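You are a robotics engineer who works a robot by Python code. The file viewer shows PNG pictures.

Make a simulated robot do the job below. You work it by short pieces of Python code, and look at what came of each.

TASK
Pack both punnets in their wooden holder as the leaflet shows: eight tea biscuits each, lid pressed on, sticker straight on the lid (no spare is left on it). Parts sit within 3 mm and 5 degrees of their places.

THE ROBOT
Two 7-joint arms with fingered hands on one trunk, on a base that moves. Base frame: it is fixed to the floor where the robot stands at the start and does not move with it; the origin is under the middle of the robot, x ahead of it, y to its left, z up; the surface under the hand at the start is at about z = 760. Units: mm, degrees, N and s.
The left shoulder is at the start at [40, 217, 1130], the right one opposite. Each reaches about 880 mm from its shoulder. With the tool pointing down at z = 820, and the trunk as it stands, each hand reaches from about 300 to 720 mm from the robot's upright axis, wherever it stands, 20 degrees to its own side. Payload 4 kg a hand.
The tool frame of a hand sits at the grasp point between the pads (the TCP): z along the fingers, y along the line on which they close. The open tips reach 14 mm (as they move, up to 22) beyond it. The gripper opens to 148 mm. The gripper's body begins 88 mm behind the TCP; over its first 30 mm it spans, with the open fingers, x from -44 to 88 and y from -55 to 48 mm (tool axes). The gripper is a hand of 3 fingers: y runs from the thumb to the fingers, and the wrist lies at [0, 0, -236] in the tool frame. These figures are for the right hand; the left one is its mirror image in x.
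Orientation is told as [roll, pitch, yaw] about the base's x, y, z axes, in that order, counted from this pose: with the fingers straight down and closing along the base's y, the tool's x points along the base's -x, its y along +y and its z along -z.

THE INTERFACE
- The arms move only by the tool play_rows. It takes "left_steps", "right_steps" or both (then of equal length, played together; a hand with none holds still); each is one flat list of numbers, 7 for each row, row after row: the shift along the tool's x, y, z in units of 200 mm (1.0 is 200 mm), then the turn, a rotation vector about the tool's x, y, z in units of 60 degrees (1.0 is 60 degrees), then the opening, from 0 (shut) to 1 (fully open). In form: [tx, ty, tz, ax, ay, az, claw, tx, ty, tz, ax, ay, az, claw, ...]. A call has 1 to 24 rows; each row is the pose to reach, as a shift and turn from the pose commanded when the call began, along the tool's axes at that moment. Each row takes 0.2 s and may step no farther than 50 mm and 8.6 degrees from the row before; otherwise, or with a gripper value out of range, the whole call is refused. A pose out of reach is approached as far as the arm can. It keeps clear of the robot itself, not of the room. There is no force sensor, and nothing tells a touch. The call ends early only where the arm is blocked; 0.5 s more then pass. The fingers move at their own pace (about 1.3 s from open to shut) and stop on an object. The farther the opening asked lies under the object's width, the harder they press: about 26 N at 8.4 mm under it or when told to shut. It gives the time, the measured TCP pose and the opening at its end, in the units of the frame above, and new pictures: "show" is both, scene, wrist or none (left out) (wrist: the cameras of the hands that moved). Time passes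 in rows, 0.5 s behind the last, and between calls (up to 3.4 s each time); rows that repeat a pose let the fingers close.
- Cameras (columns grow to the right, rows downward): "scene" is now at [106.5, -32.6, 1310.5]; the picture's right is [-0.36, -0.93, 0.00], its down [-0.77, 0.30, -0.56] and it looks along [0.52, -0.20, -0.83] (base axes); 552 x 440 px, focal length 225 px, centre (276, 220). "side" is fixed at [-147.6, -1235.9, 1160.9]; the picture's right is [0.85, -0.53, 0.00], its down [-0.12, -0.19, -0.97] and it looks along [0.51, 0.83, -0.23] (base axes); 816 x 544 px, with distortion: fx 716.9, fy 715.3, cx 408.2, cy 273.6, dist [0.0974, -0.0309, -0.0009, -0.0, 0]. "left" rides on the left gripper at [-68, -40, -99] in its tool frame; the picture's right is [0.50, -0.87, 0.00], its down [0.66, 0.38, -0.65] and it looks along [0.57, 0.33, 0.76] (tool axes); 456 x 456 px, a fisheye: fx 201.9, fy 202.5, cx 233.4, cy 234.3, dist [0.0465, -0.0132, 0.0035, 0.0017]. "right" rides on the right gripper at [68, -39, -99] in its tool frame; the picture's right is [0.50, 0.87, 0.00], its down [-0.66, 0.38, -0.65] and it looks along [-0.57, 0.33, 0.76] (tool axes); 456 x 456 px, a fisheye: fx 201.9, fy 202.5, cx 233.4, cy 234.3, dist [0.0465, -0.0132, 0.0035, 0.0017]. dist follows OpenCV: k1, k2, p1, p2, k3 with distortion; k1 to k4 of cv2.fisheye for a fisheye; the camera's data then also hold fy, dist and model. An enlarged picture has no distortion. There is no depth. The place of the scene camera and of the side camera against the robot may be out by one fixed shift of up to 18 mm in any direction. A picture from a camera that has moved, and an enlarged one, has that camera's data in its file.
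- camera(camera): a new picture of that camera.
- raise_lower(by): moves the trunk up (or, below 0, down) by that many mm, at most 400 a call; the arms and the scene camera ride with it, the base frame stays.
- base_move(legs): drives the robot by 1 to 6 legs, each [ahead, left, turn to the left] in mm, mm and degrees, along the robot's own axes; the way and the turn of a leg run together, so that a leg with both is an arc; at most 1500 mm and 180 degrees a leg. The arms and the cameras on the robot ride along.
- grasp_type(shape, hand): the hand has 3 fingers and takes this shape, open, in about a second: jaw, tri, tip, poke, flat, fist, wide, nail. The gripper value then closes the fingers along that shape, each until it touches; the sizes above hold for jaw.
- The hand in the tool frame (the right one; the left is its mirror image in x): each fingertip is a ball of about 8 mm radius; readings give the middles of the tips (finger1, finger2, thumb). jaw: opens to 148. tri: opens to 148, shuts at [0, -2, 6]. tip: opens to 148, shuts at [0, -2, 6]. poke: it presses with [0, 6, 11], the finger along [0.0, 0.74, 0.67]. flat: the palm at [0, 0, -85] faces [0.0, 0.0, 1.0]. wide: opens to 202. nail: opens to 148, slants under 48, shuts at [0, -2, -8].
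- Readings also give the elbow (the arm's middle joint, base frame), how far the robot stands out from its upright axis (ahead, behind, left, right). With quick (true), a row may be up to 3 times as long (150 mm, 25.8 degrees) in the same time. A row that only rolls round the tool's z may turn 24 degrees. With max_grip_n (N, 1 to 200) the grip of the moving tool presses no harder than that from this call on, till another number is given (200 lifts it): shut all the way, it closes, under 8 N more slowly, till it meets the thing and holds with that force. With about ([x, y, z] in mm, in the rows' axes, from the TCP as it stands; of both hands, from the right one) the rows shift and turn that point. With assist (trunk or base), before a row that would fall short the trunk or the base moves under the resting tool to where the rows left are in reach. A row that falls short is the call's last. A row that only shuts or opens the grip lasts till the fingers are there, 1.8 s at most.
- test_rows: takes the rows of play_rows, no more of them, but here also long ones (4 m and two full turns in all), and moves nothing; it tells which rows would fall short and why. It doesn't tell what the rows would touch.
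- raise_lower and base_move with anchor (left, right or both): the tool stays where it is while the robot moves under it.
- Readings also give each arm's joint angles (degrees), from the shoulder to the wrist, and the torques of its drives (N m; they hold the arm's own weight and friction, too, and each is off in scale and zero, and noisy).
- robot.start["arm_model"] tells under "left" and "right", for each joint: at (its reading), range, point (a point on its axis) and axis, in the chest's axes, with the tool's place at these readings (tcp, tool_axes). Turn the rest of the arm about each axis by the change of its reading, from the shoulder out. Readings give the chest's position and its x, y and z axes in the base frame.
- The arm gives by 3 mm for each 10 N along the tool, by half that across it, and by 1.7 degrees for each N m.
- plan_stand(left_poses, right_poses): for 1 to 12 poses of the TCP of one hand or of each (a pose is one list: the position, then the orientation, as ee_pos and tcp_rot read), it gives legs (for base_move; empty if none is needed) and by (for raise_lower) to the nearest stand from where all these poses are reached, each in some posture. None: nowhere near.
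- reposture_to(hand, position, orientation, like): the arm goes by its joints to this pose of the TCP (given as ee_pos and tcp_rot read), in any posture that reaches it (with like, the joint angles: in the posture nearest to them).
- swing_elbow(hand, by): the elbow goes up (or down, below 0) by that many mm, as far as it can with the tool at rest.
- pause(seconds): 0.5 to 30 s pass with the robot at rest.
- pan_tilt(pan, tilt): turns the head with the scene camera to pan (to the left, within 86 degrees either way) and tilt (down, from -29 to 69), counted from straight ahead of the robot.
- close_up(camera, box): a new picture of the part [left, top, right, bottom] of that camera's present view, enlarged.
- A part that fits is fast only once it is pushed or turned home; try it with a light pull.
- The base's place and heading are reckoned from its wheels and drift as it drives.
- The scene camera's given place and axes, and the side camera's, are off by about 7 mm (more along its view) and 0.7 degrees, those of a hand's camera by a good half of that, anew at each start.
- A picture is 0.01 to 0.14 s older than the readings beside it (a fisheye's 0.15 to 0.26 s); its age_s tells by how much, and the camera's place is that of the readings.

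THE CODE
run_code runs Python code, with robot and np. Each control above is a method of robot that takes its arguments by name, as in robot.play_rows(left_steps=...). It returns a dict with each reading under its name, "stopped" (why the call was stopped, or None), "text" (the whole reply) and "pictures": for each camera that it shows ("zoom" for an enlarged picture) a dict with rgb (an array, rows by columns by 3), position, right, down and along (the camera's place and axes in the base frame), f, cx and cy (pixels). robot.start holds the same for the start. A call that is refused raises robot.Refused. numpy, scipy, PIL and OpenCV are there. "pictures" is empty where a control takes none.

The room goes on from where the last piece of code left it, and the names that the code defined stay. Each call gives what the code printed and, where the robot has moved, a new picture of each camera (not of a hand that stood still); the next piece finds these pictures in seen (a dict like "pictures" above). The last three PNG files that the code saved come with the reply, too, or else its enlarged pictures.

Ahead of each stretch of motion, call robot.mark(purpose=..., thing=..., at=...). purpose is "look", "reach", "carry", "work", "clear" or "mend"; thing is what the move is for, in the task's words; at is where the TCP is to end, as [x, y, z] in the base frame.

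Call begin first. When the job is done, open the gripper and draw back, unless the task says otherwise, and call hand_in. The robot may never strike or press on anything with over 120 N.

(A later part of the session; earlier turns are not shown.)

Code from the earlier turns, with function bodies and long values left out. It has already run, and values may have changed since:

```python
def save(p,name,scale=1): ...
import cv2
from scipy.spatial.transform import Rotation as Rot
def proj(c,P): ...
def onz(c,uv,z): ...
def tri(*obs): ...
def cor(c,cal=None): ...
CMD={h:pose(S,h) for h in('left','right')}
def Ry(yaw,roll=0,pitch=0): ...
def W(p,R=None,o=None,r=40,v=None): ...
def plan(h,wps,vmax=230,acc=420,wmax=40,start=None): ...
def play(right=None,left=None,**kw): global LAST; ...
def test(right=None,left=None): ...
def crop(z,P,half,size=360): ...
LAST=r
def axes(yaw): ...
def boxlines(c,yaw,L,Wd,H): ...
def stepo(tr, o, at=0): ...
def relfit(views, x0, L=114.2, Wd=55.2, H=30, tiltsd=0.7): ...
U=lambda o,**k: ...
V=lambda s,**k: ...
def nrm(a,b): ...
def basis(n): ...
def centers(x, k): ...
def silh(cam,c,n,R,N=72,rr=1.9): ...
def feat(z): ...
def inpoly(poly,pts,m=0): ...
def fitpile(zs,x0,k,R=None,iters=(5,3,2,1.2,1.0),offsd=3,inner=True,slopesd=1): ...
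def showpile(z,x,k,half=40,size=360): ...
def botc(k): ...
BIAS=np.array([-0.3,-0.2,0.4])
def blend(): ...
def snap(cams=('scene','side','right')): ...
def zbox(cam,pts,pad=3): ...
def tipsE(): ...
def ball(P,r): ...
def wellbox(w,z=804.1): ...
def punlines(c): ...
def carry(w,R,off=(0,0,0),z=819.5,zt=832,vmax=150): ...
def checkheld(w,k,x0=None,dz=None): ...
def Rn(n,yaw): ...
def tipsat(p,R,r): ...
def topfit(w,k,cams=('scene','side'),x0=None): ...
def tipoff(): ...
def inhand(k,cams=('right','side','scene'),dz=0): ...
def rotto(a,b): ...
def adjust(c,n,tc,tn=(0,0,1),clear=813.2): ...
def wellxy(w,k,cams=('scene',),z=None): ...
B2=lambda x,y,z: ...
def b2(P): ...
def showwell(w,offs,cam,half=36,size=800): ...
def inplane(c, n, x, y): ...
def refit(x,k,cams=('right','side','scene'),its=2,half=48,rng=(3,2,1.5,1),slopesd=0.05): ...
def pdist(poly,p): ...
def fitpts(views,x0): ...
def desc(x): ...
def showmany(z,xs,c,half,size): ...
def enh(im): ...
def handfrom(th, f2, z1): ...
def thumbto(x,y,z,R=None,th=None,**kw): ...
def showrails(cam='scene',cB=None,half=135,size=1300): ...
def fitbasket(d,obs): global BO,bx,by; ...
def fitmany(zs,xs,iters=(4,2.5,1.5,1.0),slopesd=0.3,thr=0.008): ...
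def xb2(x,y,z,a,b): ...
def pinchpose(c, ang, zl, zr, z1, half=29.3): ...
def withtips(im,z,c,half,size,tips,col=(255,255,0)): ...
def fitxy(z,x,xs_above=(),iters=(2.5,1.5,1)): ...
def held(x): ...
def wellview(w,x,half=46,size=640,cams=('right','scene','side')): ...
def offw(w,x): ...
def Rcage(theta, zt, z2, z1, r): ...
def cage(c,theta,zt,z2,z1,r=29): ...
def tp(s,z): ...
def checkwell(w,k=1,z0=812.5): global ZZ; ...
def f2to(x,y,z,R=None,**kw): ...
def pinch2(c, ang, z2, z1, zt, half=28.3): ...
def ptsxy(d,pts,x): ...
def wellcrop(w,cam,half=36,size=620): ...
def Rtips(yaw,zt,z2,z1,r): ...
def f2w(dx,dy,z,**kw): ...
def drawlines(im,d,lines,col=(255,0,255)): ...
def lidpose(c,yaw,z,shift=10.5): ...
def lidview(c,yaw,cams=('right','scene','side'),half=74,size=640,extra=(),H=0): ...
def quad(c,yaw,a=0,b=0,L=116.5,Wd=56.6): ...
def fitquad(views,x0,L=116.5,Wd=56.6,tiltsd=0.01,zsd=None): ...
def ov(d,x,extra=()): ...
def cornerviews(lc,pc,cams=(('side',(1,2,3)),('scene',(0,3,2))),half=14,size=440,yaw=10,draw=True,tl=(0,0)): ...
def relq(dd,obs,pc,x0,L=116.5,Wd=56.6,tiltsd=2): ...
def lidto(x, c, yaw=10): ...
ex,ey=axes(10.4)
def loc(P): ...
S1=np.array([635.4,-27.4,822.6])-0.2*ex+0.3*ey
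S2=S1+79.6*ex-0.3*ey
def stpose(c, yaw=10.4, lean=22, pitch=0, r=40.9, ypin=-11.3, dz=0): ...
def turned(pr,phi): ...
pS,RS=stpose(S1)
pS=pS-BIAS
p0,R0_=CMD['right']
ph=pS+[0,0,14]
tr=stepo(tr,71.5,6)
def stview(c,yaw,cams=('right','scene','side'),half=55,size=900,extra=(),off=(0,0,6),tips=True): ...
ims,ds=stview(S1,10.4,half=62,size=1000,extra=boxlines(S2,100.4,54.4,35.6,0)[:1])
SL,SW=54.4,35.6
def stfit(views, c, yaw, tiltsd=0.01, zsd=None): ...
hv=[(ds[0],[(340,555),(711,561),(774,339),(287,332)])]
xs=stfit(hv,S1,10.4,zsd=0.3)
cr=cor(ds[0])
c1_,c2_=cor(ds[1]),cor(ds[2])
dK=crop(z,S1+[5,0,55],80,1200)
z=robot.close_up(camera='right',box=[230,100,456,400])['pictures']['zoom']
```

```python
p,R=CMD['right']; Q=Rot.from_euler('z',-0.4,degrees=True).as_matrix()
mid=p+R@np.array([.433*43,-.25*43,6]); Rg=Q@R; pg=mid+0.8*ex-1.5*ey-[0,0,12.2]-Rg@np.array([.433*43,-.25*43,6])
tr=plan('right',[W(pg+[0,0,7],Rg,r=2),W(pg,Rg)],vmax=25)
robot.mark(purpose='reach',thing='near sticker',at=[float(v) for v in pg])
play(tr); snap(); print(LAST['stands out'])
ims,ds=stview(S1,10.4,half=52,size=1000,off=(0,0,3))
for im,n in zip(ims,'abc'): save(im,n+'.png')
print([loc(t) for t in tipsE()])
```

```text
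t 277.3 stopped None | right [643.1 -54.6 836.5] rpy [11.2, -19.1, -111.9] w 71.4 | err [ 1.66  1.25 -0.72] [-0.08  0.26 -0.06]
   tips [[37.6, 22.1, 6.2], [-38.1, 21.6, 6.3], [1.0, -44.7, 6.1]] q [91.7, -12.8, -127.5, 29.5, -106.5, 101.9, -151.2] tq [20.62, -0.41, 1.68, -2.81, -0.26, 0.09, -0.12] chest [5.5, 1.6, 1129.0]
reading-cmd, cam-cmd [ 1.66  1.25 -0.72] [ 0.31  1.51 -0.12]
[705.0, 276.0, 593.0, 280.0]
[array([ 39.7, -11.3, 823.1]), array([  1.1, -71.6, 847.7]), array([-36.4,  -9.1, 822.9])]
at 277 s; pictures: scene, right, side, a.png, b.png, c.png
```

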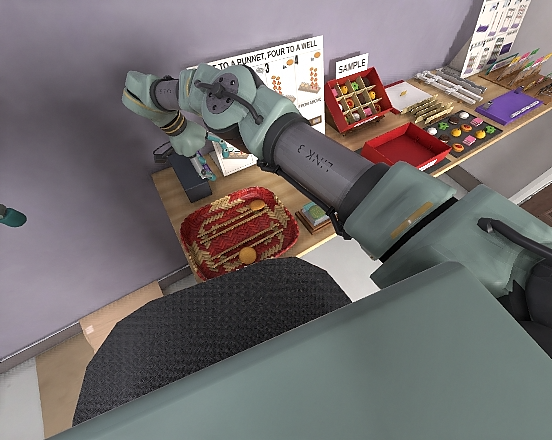

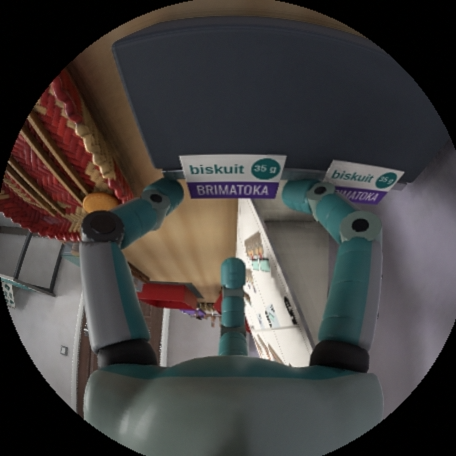

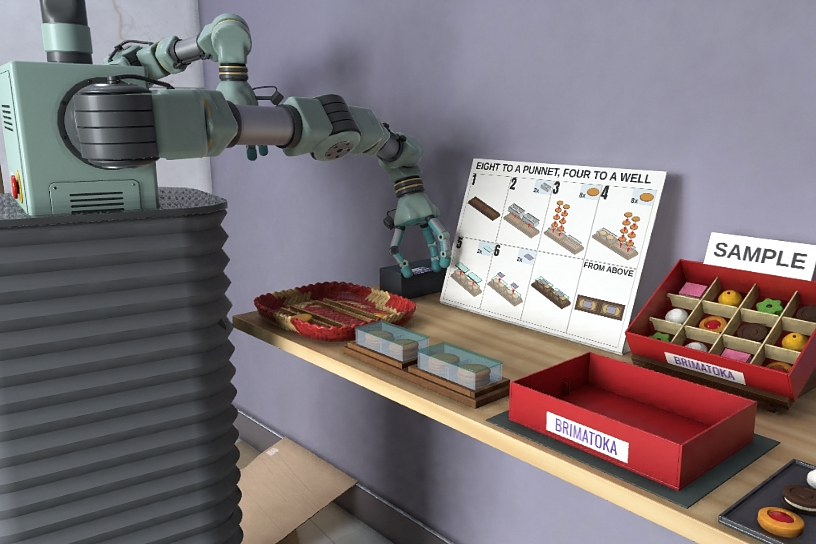

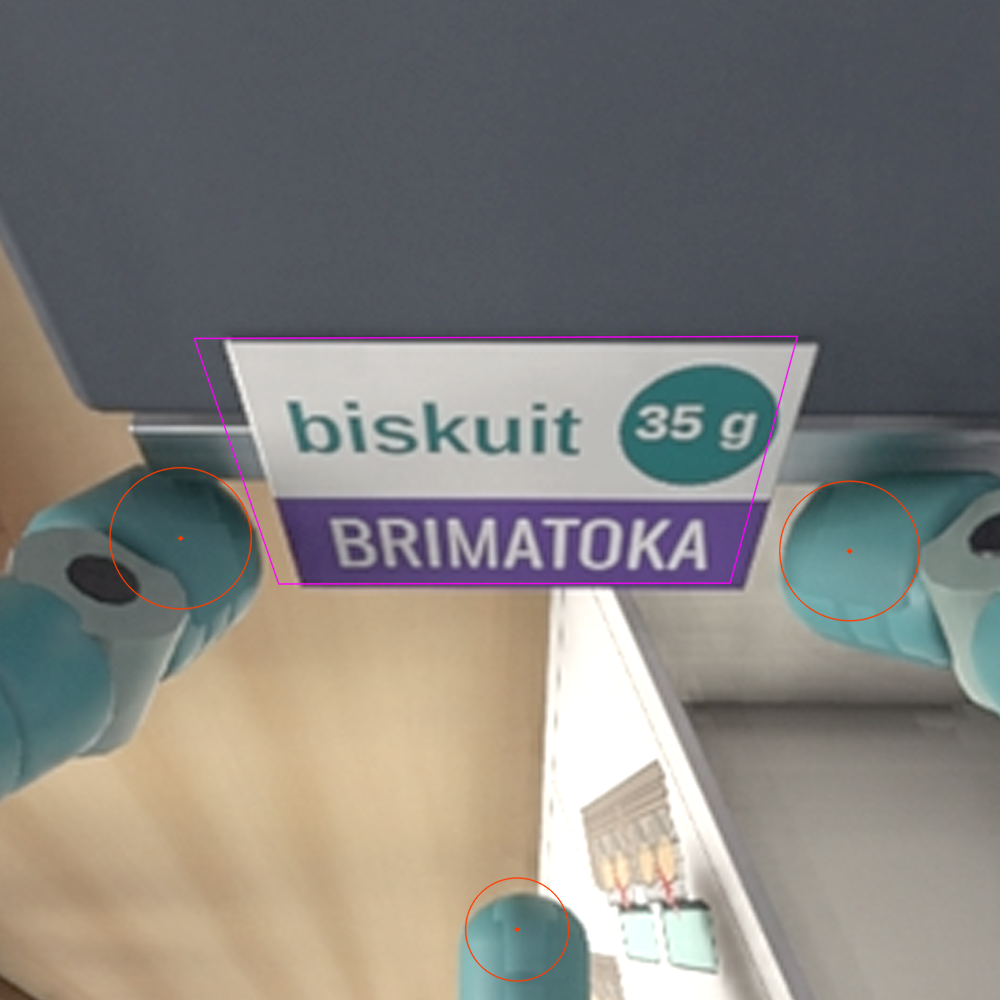

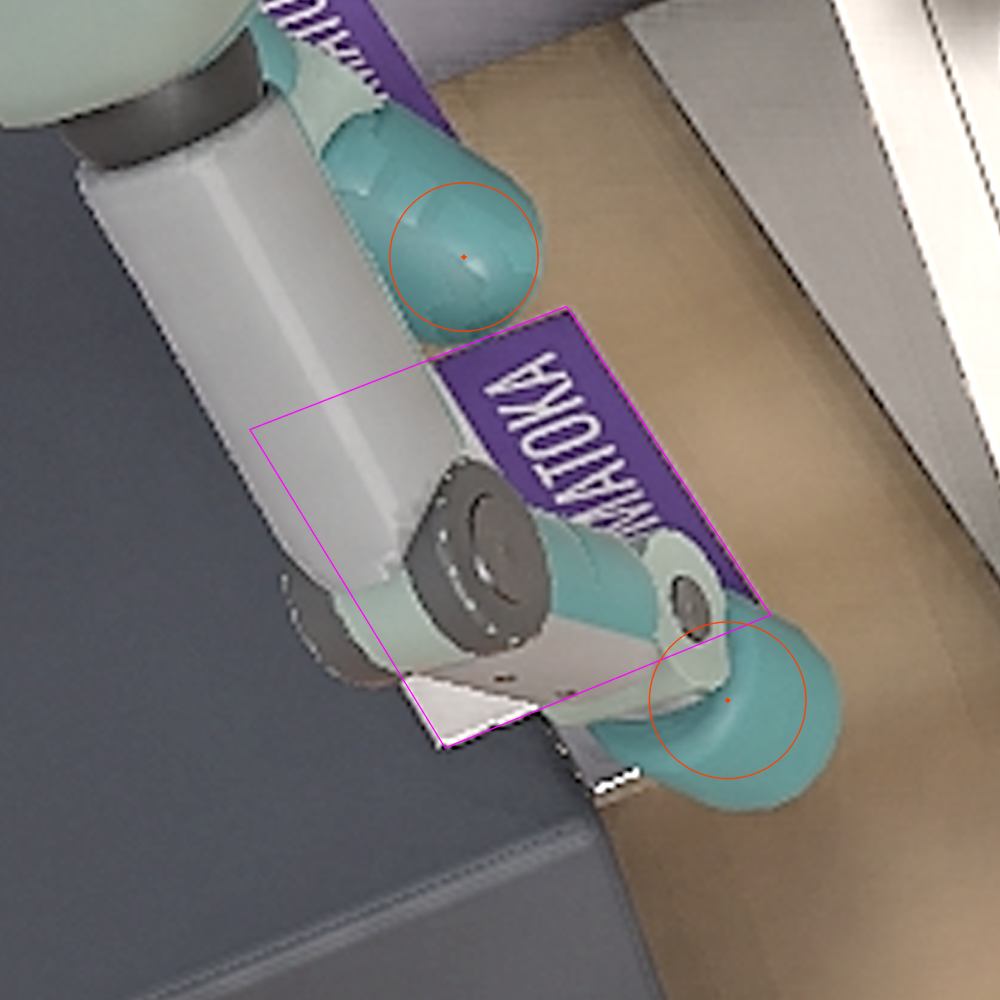

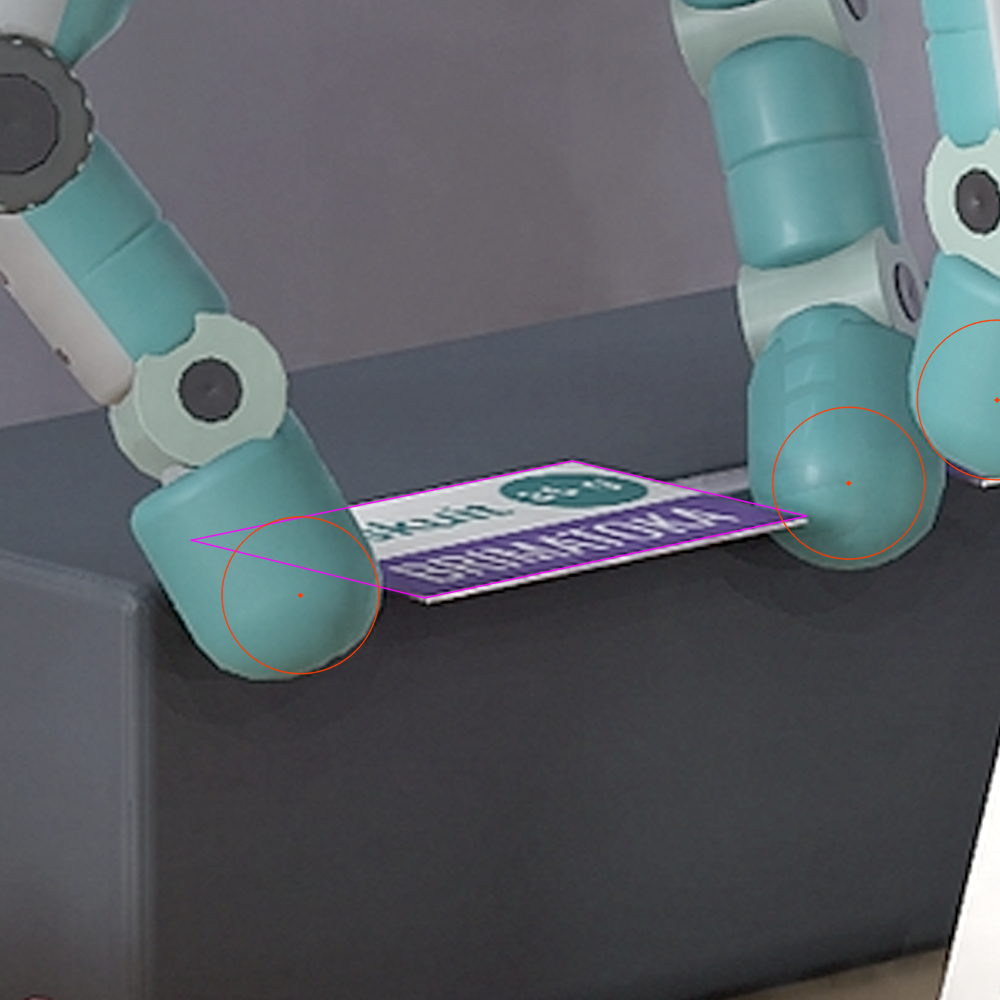

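```python
dsOpen=ds; pOpen=CMD['right']
p,R=CMD['right']; pg=p+0.6*ey-[0,0,0.8]
robot.mark(purpose='reach',thing='near sticker',at=[float(v) for v in pg])
play([(p,R,57.),(pg,R,57.),(pg,R,57.)],max_grip_n=4); snap()
ims,ds=stview(S1,10.4,half=52,size=1000,off=(0,0,3))
for im,n in zip(ims,'abc'): save(im,n+'.png')
print([loc(t) for t in tipsE()],LAST['stands out'])
```

```text
t 279.7 stopped None | right [641.3 -54.4 837. ] rpy [11.2, -18.9, -111.8] w 54.3 | err [-0.03  0.86  0.58] [0.11 0.18 0.04]
   tips [[29.3, 18.1, 5.6], [-30.4, 17.3, 5.4], [0.5, -35.3, 5.8]] q [92.1, -12.2, -127.3, 31.4, -106.5, 101.4, -149.9] tq [20.62, 0.57, 2.26, -2.09, -0.2, 0.11, -0.06] chest [5.5, 1.6, 1129.0]
reading-cmd, cam-cmd [-0.03  0.86  0.58] [-0.8   1.88 -0.35]
[array([ 31.2, -15. , 825.2]), array([  0.4, -62.3, 844.7]), array([-29.5, -13.1, 824.6])] [701.0, 276.0, 593.0, 280.0]
at 280 s; pictures: scene, right, side, a.png, b.png, c.png
```

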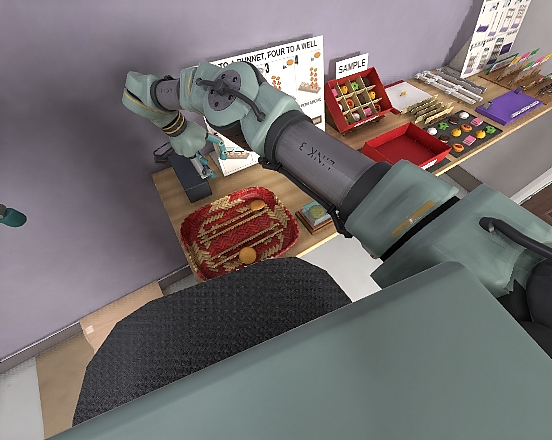

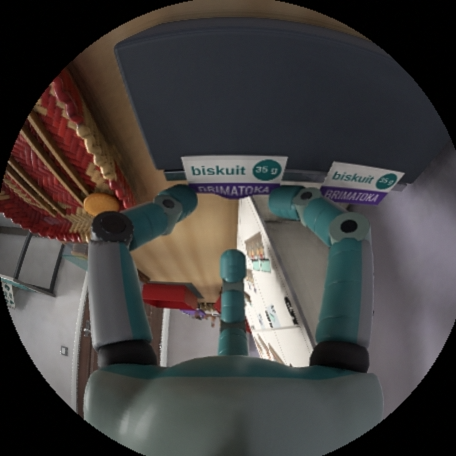

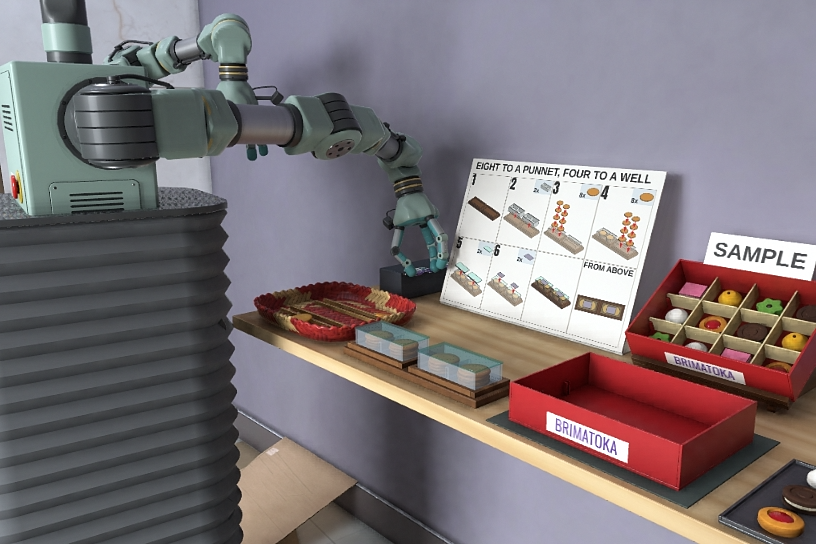

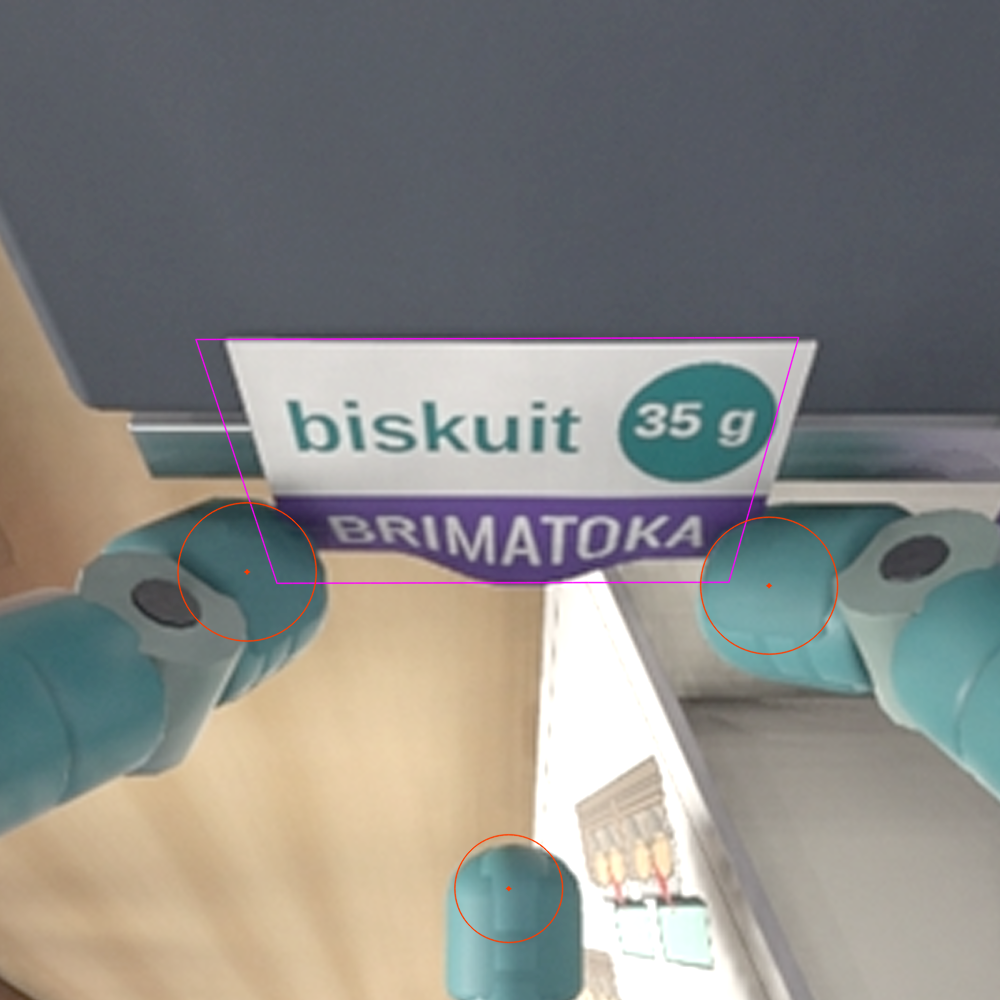

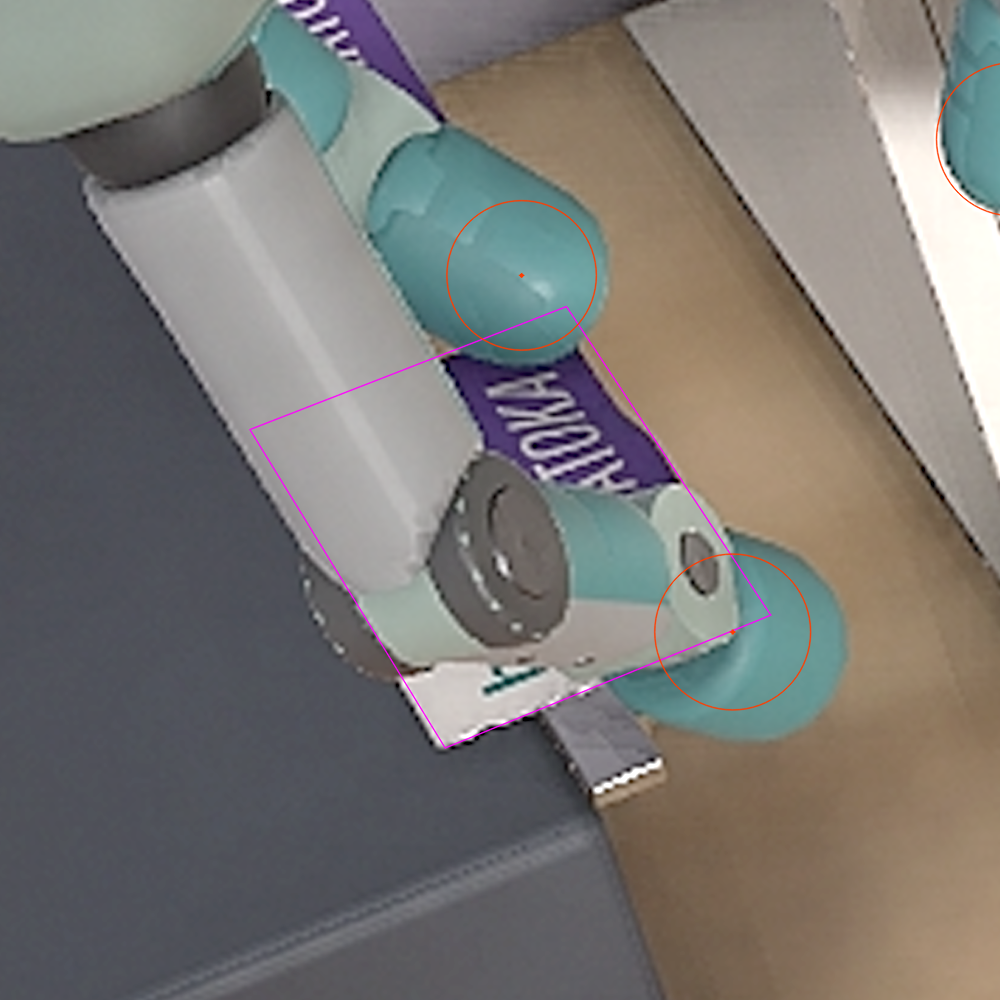

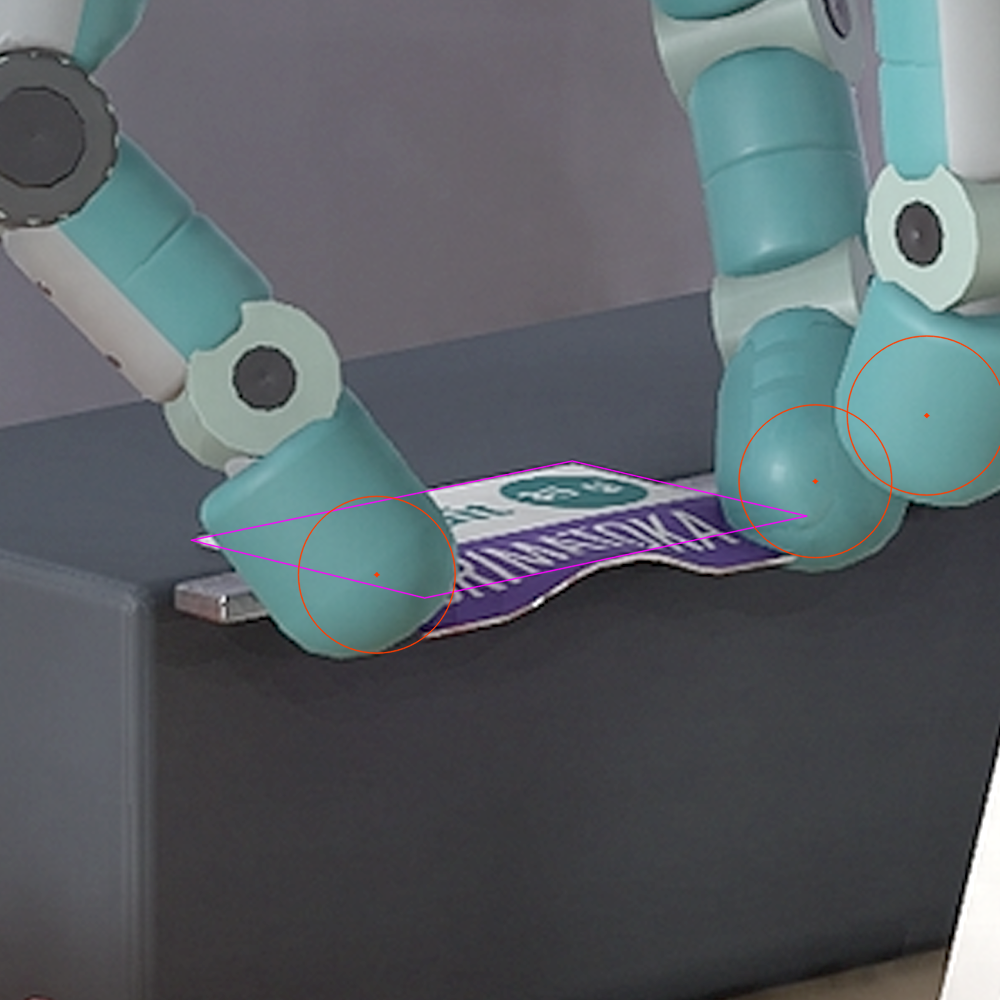

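```python
cc=S1-9*ey
z=zbox('side',ball(cc,45),3); d=crop(z,cc,30,1200); save(enh(d['rgb'])[300:900],'a.png')
z=zbox('right',ball(cc,45),3); d=crop(z,cc,36,1300); save(enh(d['rgb'])[250:950],'b.png')
z=zbox('side',ball(S2,45),3); d=crop(z,S2,40,1000); save(enh(d['rgb']),'c.png')
```

```text
at 280 s; pictures: a.png, b.png, c.png
```

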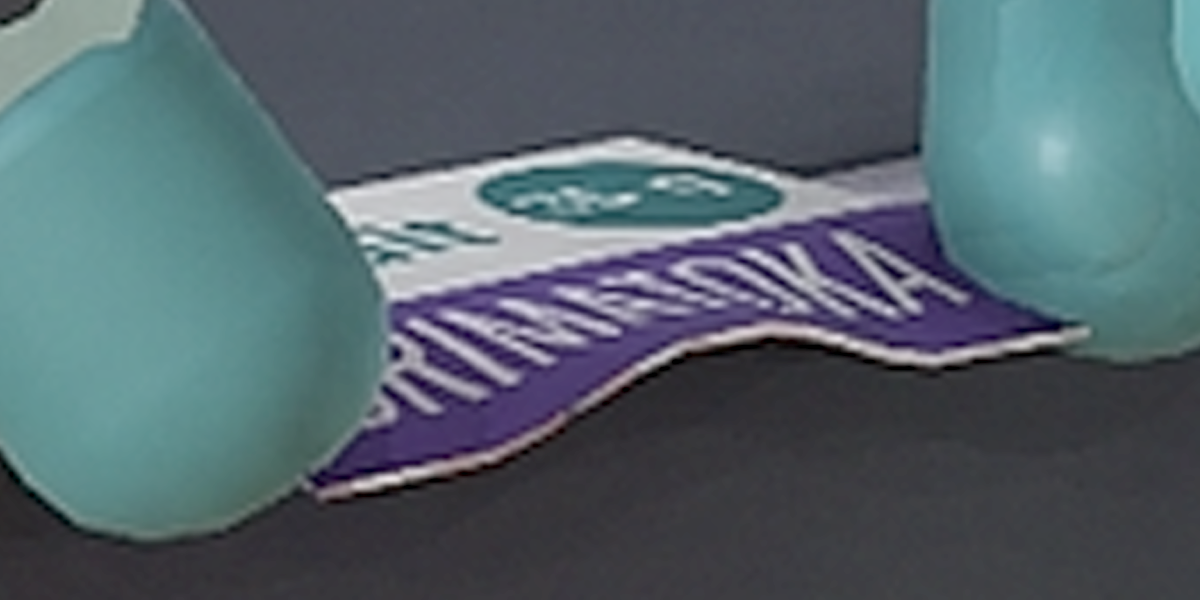

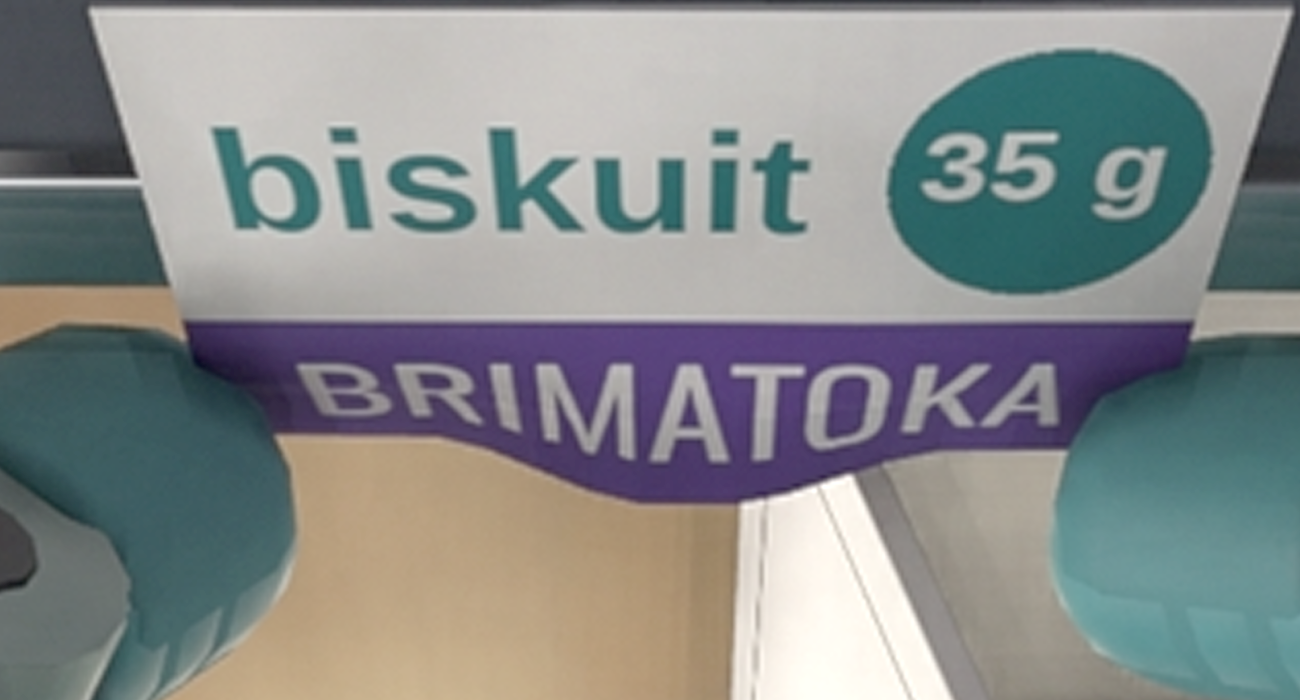

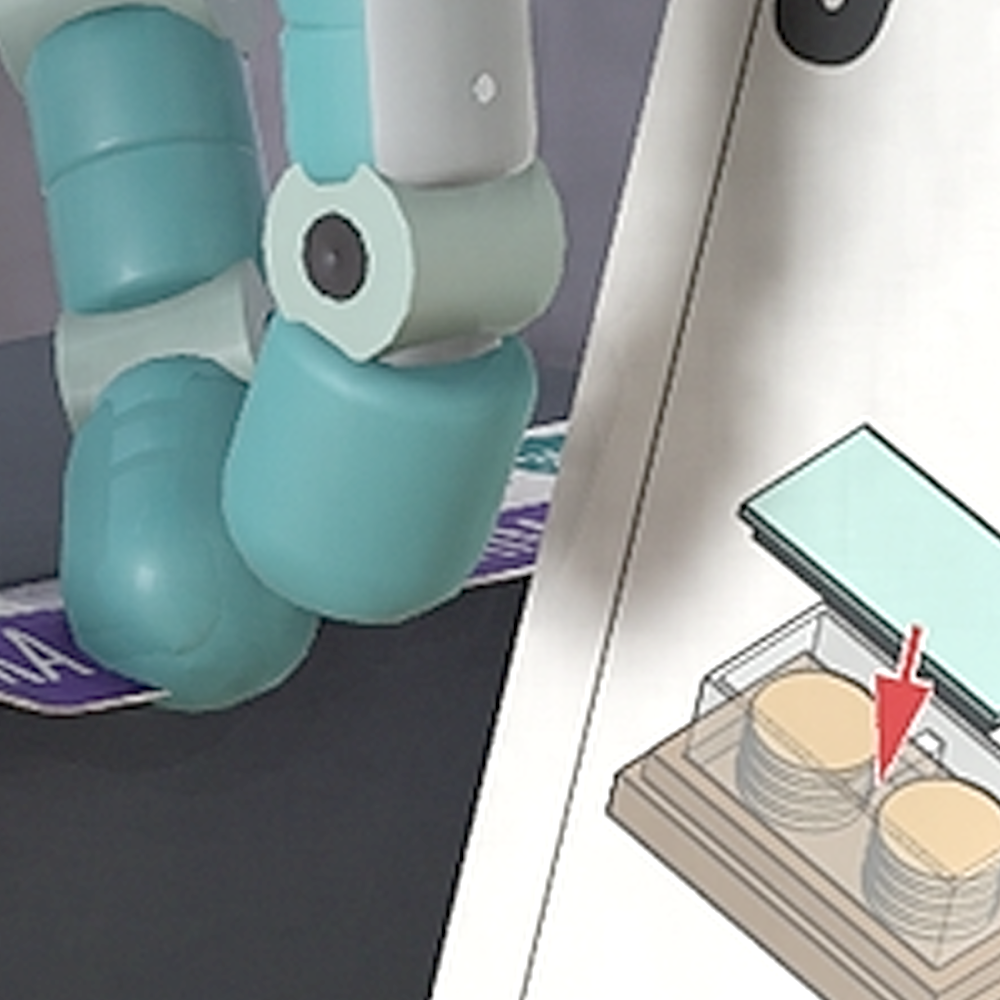

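```python
def r2o(r): return float(np.interp(r,[8,44,52,58.7,82],[0,71.5,86,100,148]))
def scoop(c,T,r,lean=0,dyaw=0,skew=0,yaw=10.0):
    # finger 2's tip at c+(x',y',z) T; lean>0: wrist toward finger 2's side; skew>0: wrist toward -x'
    e1,e2=axes(yaw); R=Rot.from_rotvec(np.radians(-skew)*e2).as_matrix()@Rot.from_euler('z',dyaw,degrees=True).as_matrix()@Rot.from_rotvec(np.radians(lean)*e1).as_matrix()@Ry(yaw+240)
    return np.array(c)+T[0]*e1+T[1]*e2+[0,0,T[2]]-R@np.array([-.866*r,.5*r,6]),R
KB=-0.5*ex+0.7*ey+np.array([0,0,-0.5])+np.array([BIAS[0],BIAS[1],0])
p0,R0_=CMD['right']
pa,Ra=scoop(S1,(0,-29,-6.3),55,lean=10.5); pa=pa-KB
tr=plan('right',[W(p0+[0,0,15]+3*ey,R0_,r=8),W(pa+[0,0,17]-6*ey,Ra,r=10),W(pa,Ra,v=35)],vmax=90,wmax=36)
tr=stepo(tr,r2o(55),2)
for p,R,o in tr: print([tuple(loc(t).round()) for t in tipsat(p+KB,R,o/2+8.8)],o)
test(tr)
```

```text
[(np.float64(33.0), np.float64(-12.0), np.float64(832.0)), (np.float64(-0.0), np.float64(-63.0), np.float64(852.0)), (np.float64(-32.0), np.float64(-11.0), np.float64(832.0))] 57.0
[(np.float64(33.0), np.float64(-4.0), np.float64(839.0)), (np.float64(-0.0), np.float64(-57.0), np.float64(856.0)), (np.float64(-32.0), np.float64(-3.0), np.float64(839.0))] 57.0
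[(np.float64(48.0), np.float64(16.0), np.float64(839.0)), (np.float64(-0.0), np.float64(-65.0), np.float64(854.0)), (np.float64(-47.0), np.float64(16.0), np.float64(839.0))] 92.26865671641791
[(np.float64(48.0), np.float64(26.0), np.float64(842.0)), (np.float64(-0.0), np.float64(-56.0), np.float64(847.0)), (np.float64(-47.0), np.float64(27.0), np.float64(842.0))] 92.26865671641791
[(np.float64(48.0), np.float64(36.0), np.float64(845.0)), (np.float64(-0.0), np.float64(-45.0), np.float64(840.0)), (np.float64(-47.0), np.float64(37.0), np.float64(845.0))] 92.26865671641791
[(np.float64(48.0), np.float64(42.0), np.float64(847.0)), (np.float64(-0.0), np.float64(-38.0), np.float64(833.0)), (np.float64(-47.0), np.float64(43.0), np.float64(847.0))] 92.26865671641791
[(np.float64(48.0), np.float64(47.0), np.float64(843.0)), (np.float64(-0.0), np.float64(-33.0), np.float64(828.0)), (np.float64(-47.0), np.float64(48.0), np.float64(843.0))] 92.26865671641791
[(np.float64(48.0), np.float64(50.0), np.float64(836.0)), (np.float64(-0.0), np.float64(-31.0), np.float64(822.0)), (np.float64(-47.0), np.float64(51.0), np.float64(836.0))] 92.26865671641791
[(np.float64(48.0), np.float64(52.0), np.float64(831.0)), (np.float64(-0.0), np.float64(-29.0), np.float64(816.0)), (np.float64(-47.0), np.float64(52.0), np.float64(831.0))] 92.26865671641791
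9 rows: every row is in reach
right fingertips at the last pose, as now bent (base frame): [[658.0, 18.0, 831.0], [637.0, -36.0, 821.0], [599.0, 9.0, 830.0]]
at 280 s; pictures: scene, side
```

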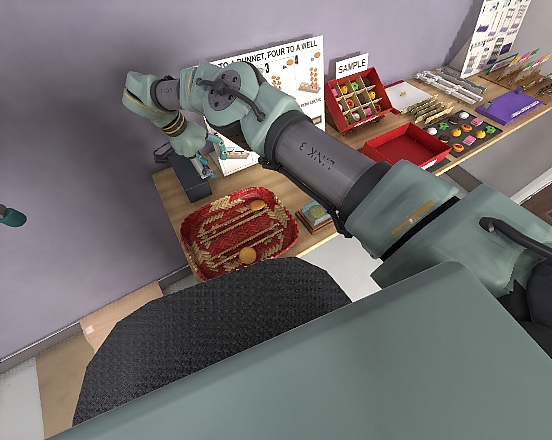

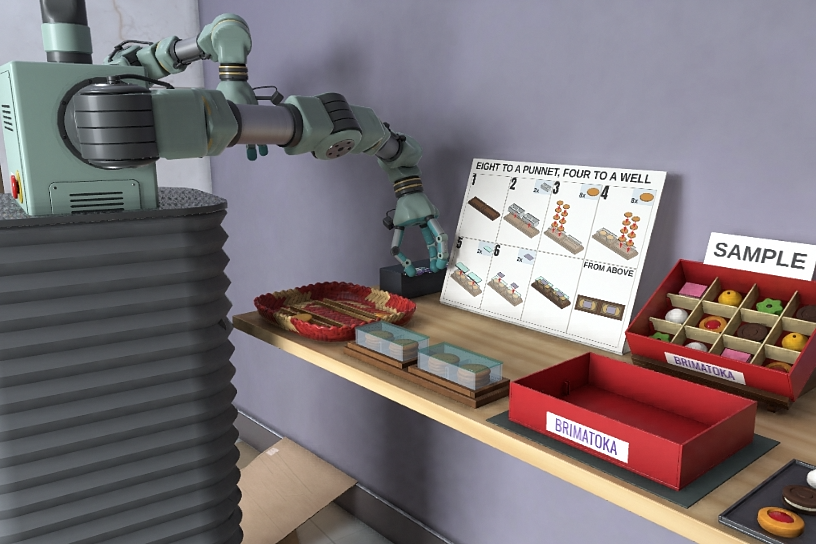

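```python
robot.mark(purpose='mend',thing='new grasp on the near sticker',at=[float(v) for v in pa])
play(tr,max_grip_n=12); snap(); print(LAST['stands out'])
ims,ds=stview(S1,10.2,half=52,size=1000,off=(0,-6,3))
for im,n in zip(ims,'abc'): save(im,n+'.png')
print([loc(t) for t in tipsE()])
```

```text
t 282.7 stopped None | right [632.2  -4.8 832.1] rpy [-5.6, 9.0, -110.3] w 92.2 | err [ 0.3  -0.88 -0.62] [0.03 0.31 0.17]
   tips [[47.0, 27.4, 5.6], [-46.3, 27.1, 6.1], [0.6, -54.5, 6.2]] q [89.8, 1.9, -107.1, 42.7, -93.2, 87.1, -148.3] tq [21.18, -0.61, 3.9, -1.02, 0.18, 0.08, -0.16] chest [5.6, 1.1, 1129.0]
reading-cmd, cam-cmd [ 0.3  -0.88 -0.62] [-0.47  0.9  -0.11]
[701.0, 276.0, 593.0, 278.0]
[array([ 48.2,  50.7, 831.8]), array([  0.8, -28.2, 816.8]), array([-45.9,  52.1, 831.9])]
at 283 s; pictures: scene, right, side, a.png, b.png, c.png
```

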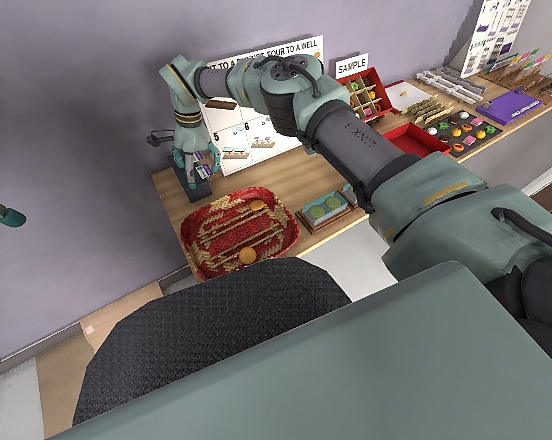

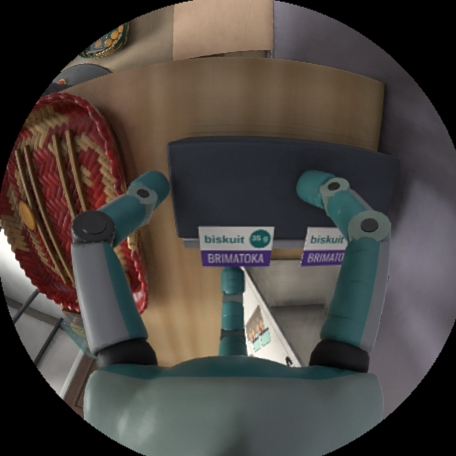

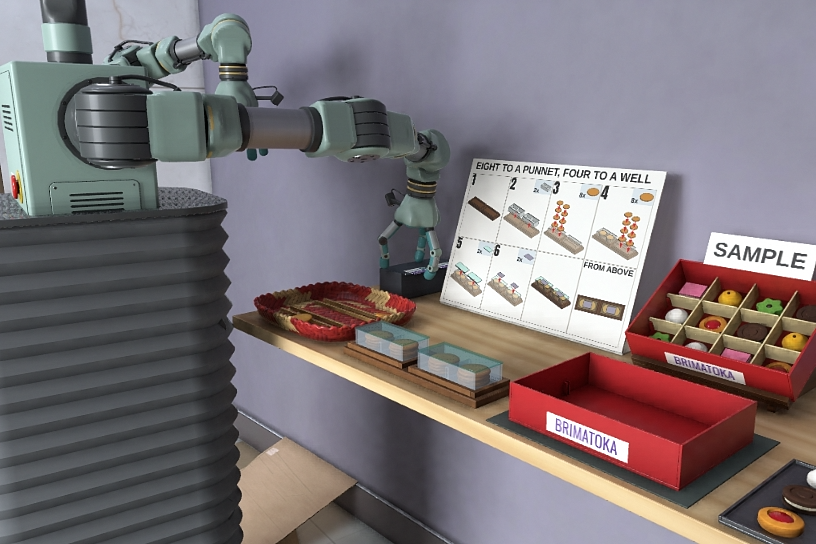

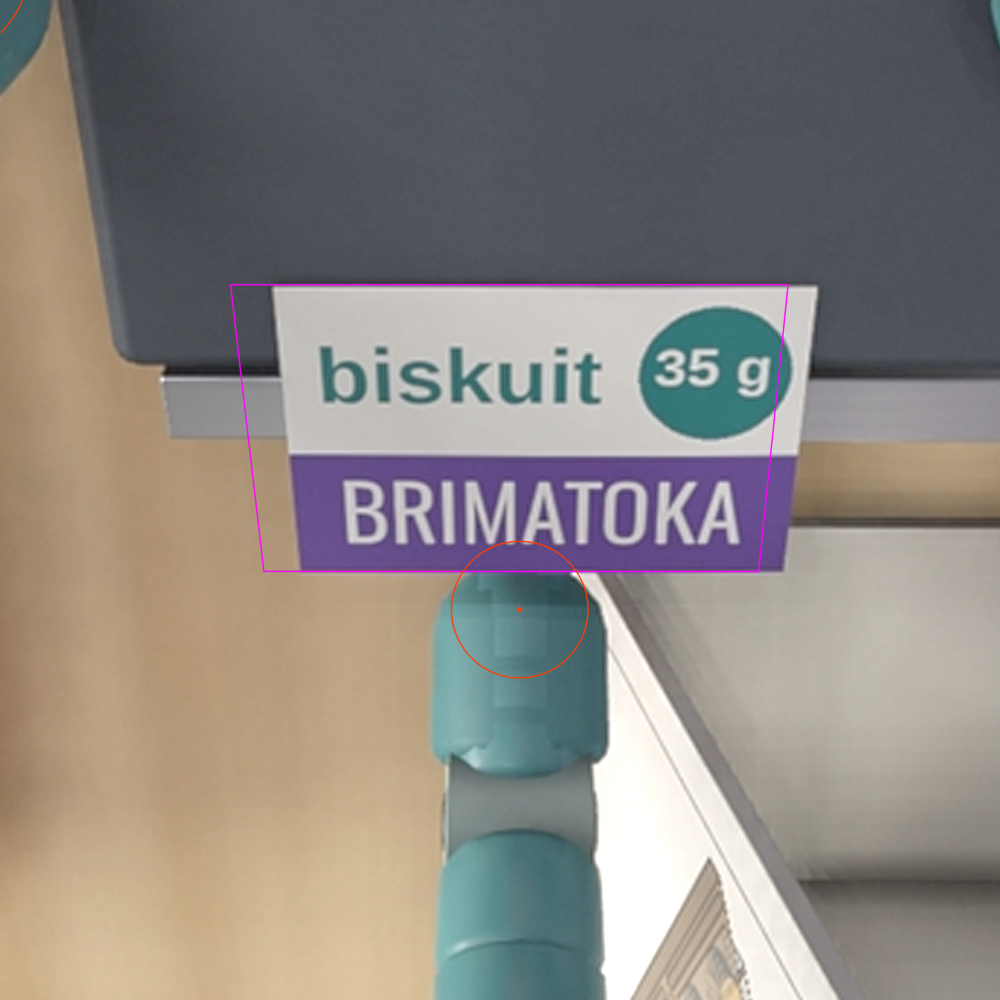

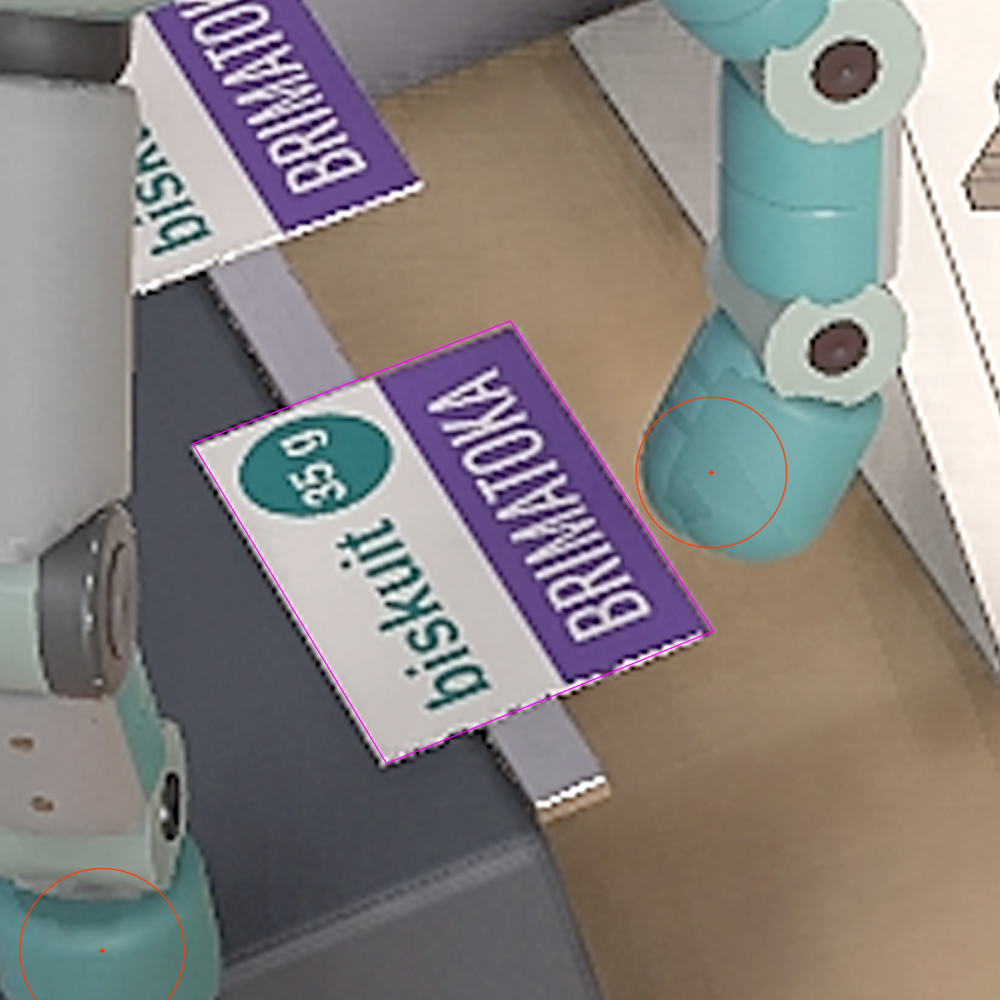

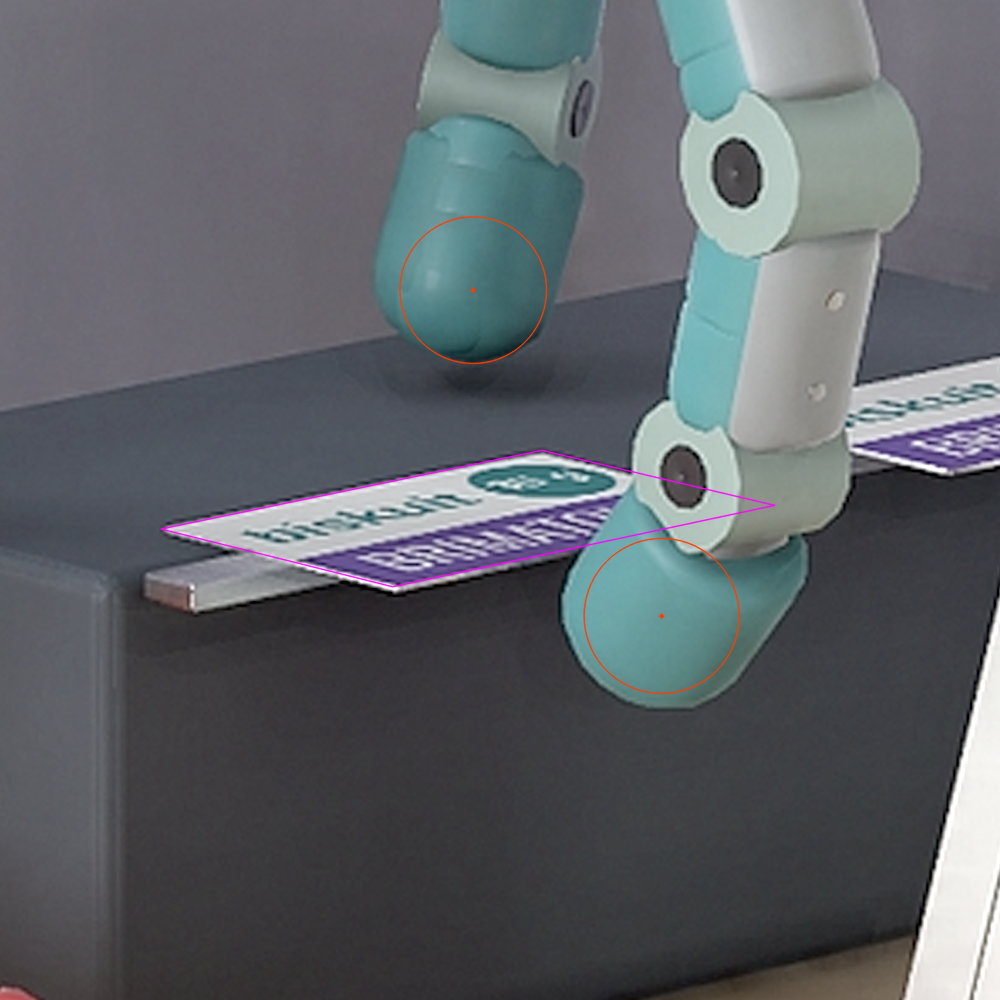

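```python
DX=2.2
def sc(T,r,lean,**k):
    p,R=scoop(S1,(DX,)+tuple(T),r,lean=lean,**k); return p-KB,R
wp=[sc((-25.8,-6.6),55,10.5),sc((-21.5,0.4),55,7.5),sc((-15.8,6.4),55,3.5),sc((-11.5,10.5),55,0)]
tr=plan('right',[W(p,R,r=2) for p,R in wp],vmax=22,wmax=20)
for p,R,o in tr: print(loc(tipsat(p+KB,R,55)[1]),loc(tipsat(p+KB,R,55)[0]))
robot.mark(purpose='work',thing='raise the overhang of the near sticker',at=[float(v) for v in tr[-1][0]])
play(tr); snap()
ims,ds=stview(S1,10.2,half=45,size=1000,off=(0,-2,8),tips=False)
for im,n in zip(ims,'abc'): save(im,n+'.png')
print([loc(t) for t in tipsE()])
```

```text
[  1.6 -26.3 816.2] [ 49.8  54.5 831.3]
[  2.  -23.6 819.7] [ 50.2  57.6 832.5]
[  2.1 -20.9 823.6] [ 50.3  60.7 833.7]
[  2.1 -17.7 827. ] [ 50.3  64.1 833.9]
[  2.1 -14.4 830.3] [ 50.3  67.7 833.7]
[  2.1 -11.5 833.1] [ 50.3  70.6 833.1]
t 285.3 stopped None | right [631.2  14.5 838.8] rpy [0.1, -0.2, -110.0] w 92.6 | err [ 0.52 -1.18 -0.8 ] [-0.22 -0.03  0.  ]
   tips [[47.0, 27.4, 5.6], [-46.6, 26.4, 6.4], [0.6, -54.5, 6.2]] q [91.6, -7.7, -113.5, 34.8, -97.3, 93.2, -147.9] tq [21.66, 0.16, 3.36, -1.38, -0.02, -0.08, -0.05] chest [5.5, 1.4, 1129.0]
reading-cmd, cam-cmd [ 0.52 -1.18 -0.8 ] [-0.98  1.14  0.67]
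[array([ 50.5,  69.5, 833.9]), array([  2.2, -10.7, 833.5]), array([-43.6,  71. , 833.5])]
at 285 s; pictures: scene, right, side, a.png, b.png, c.png
```

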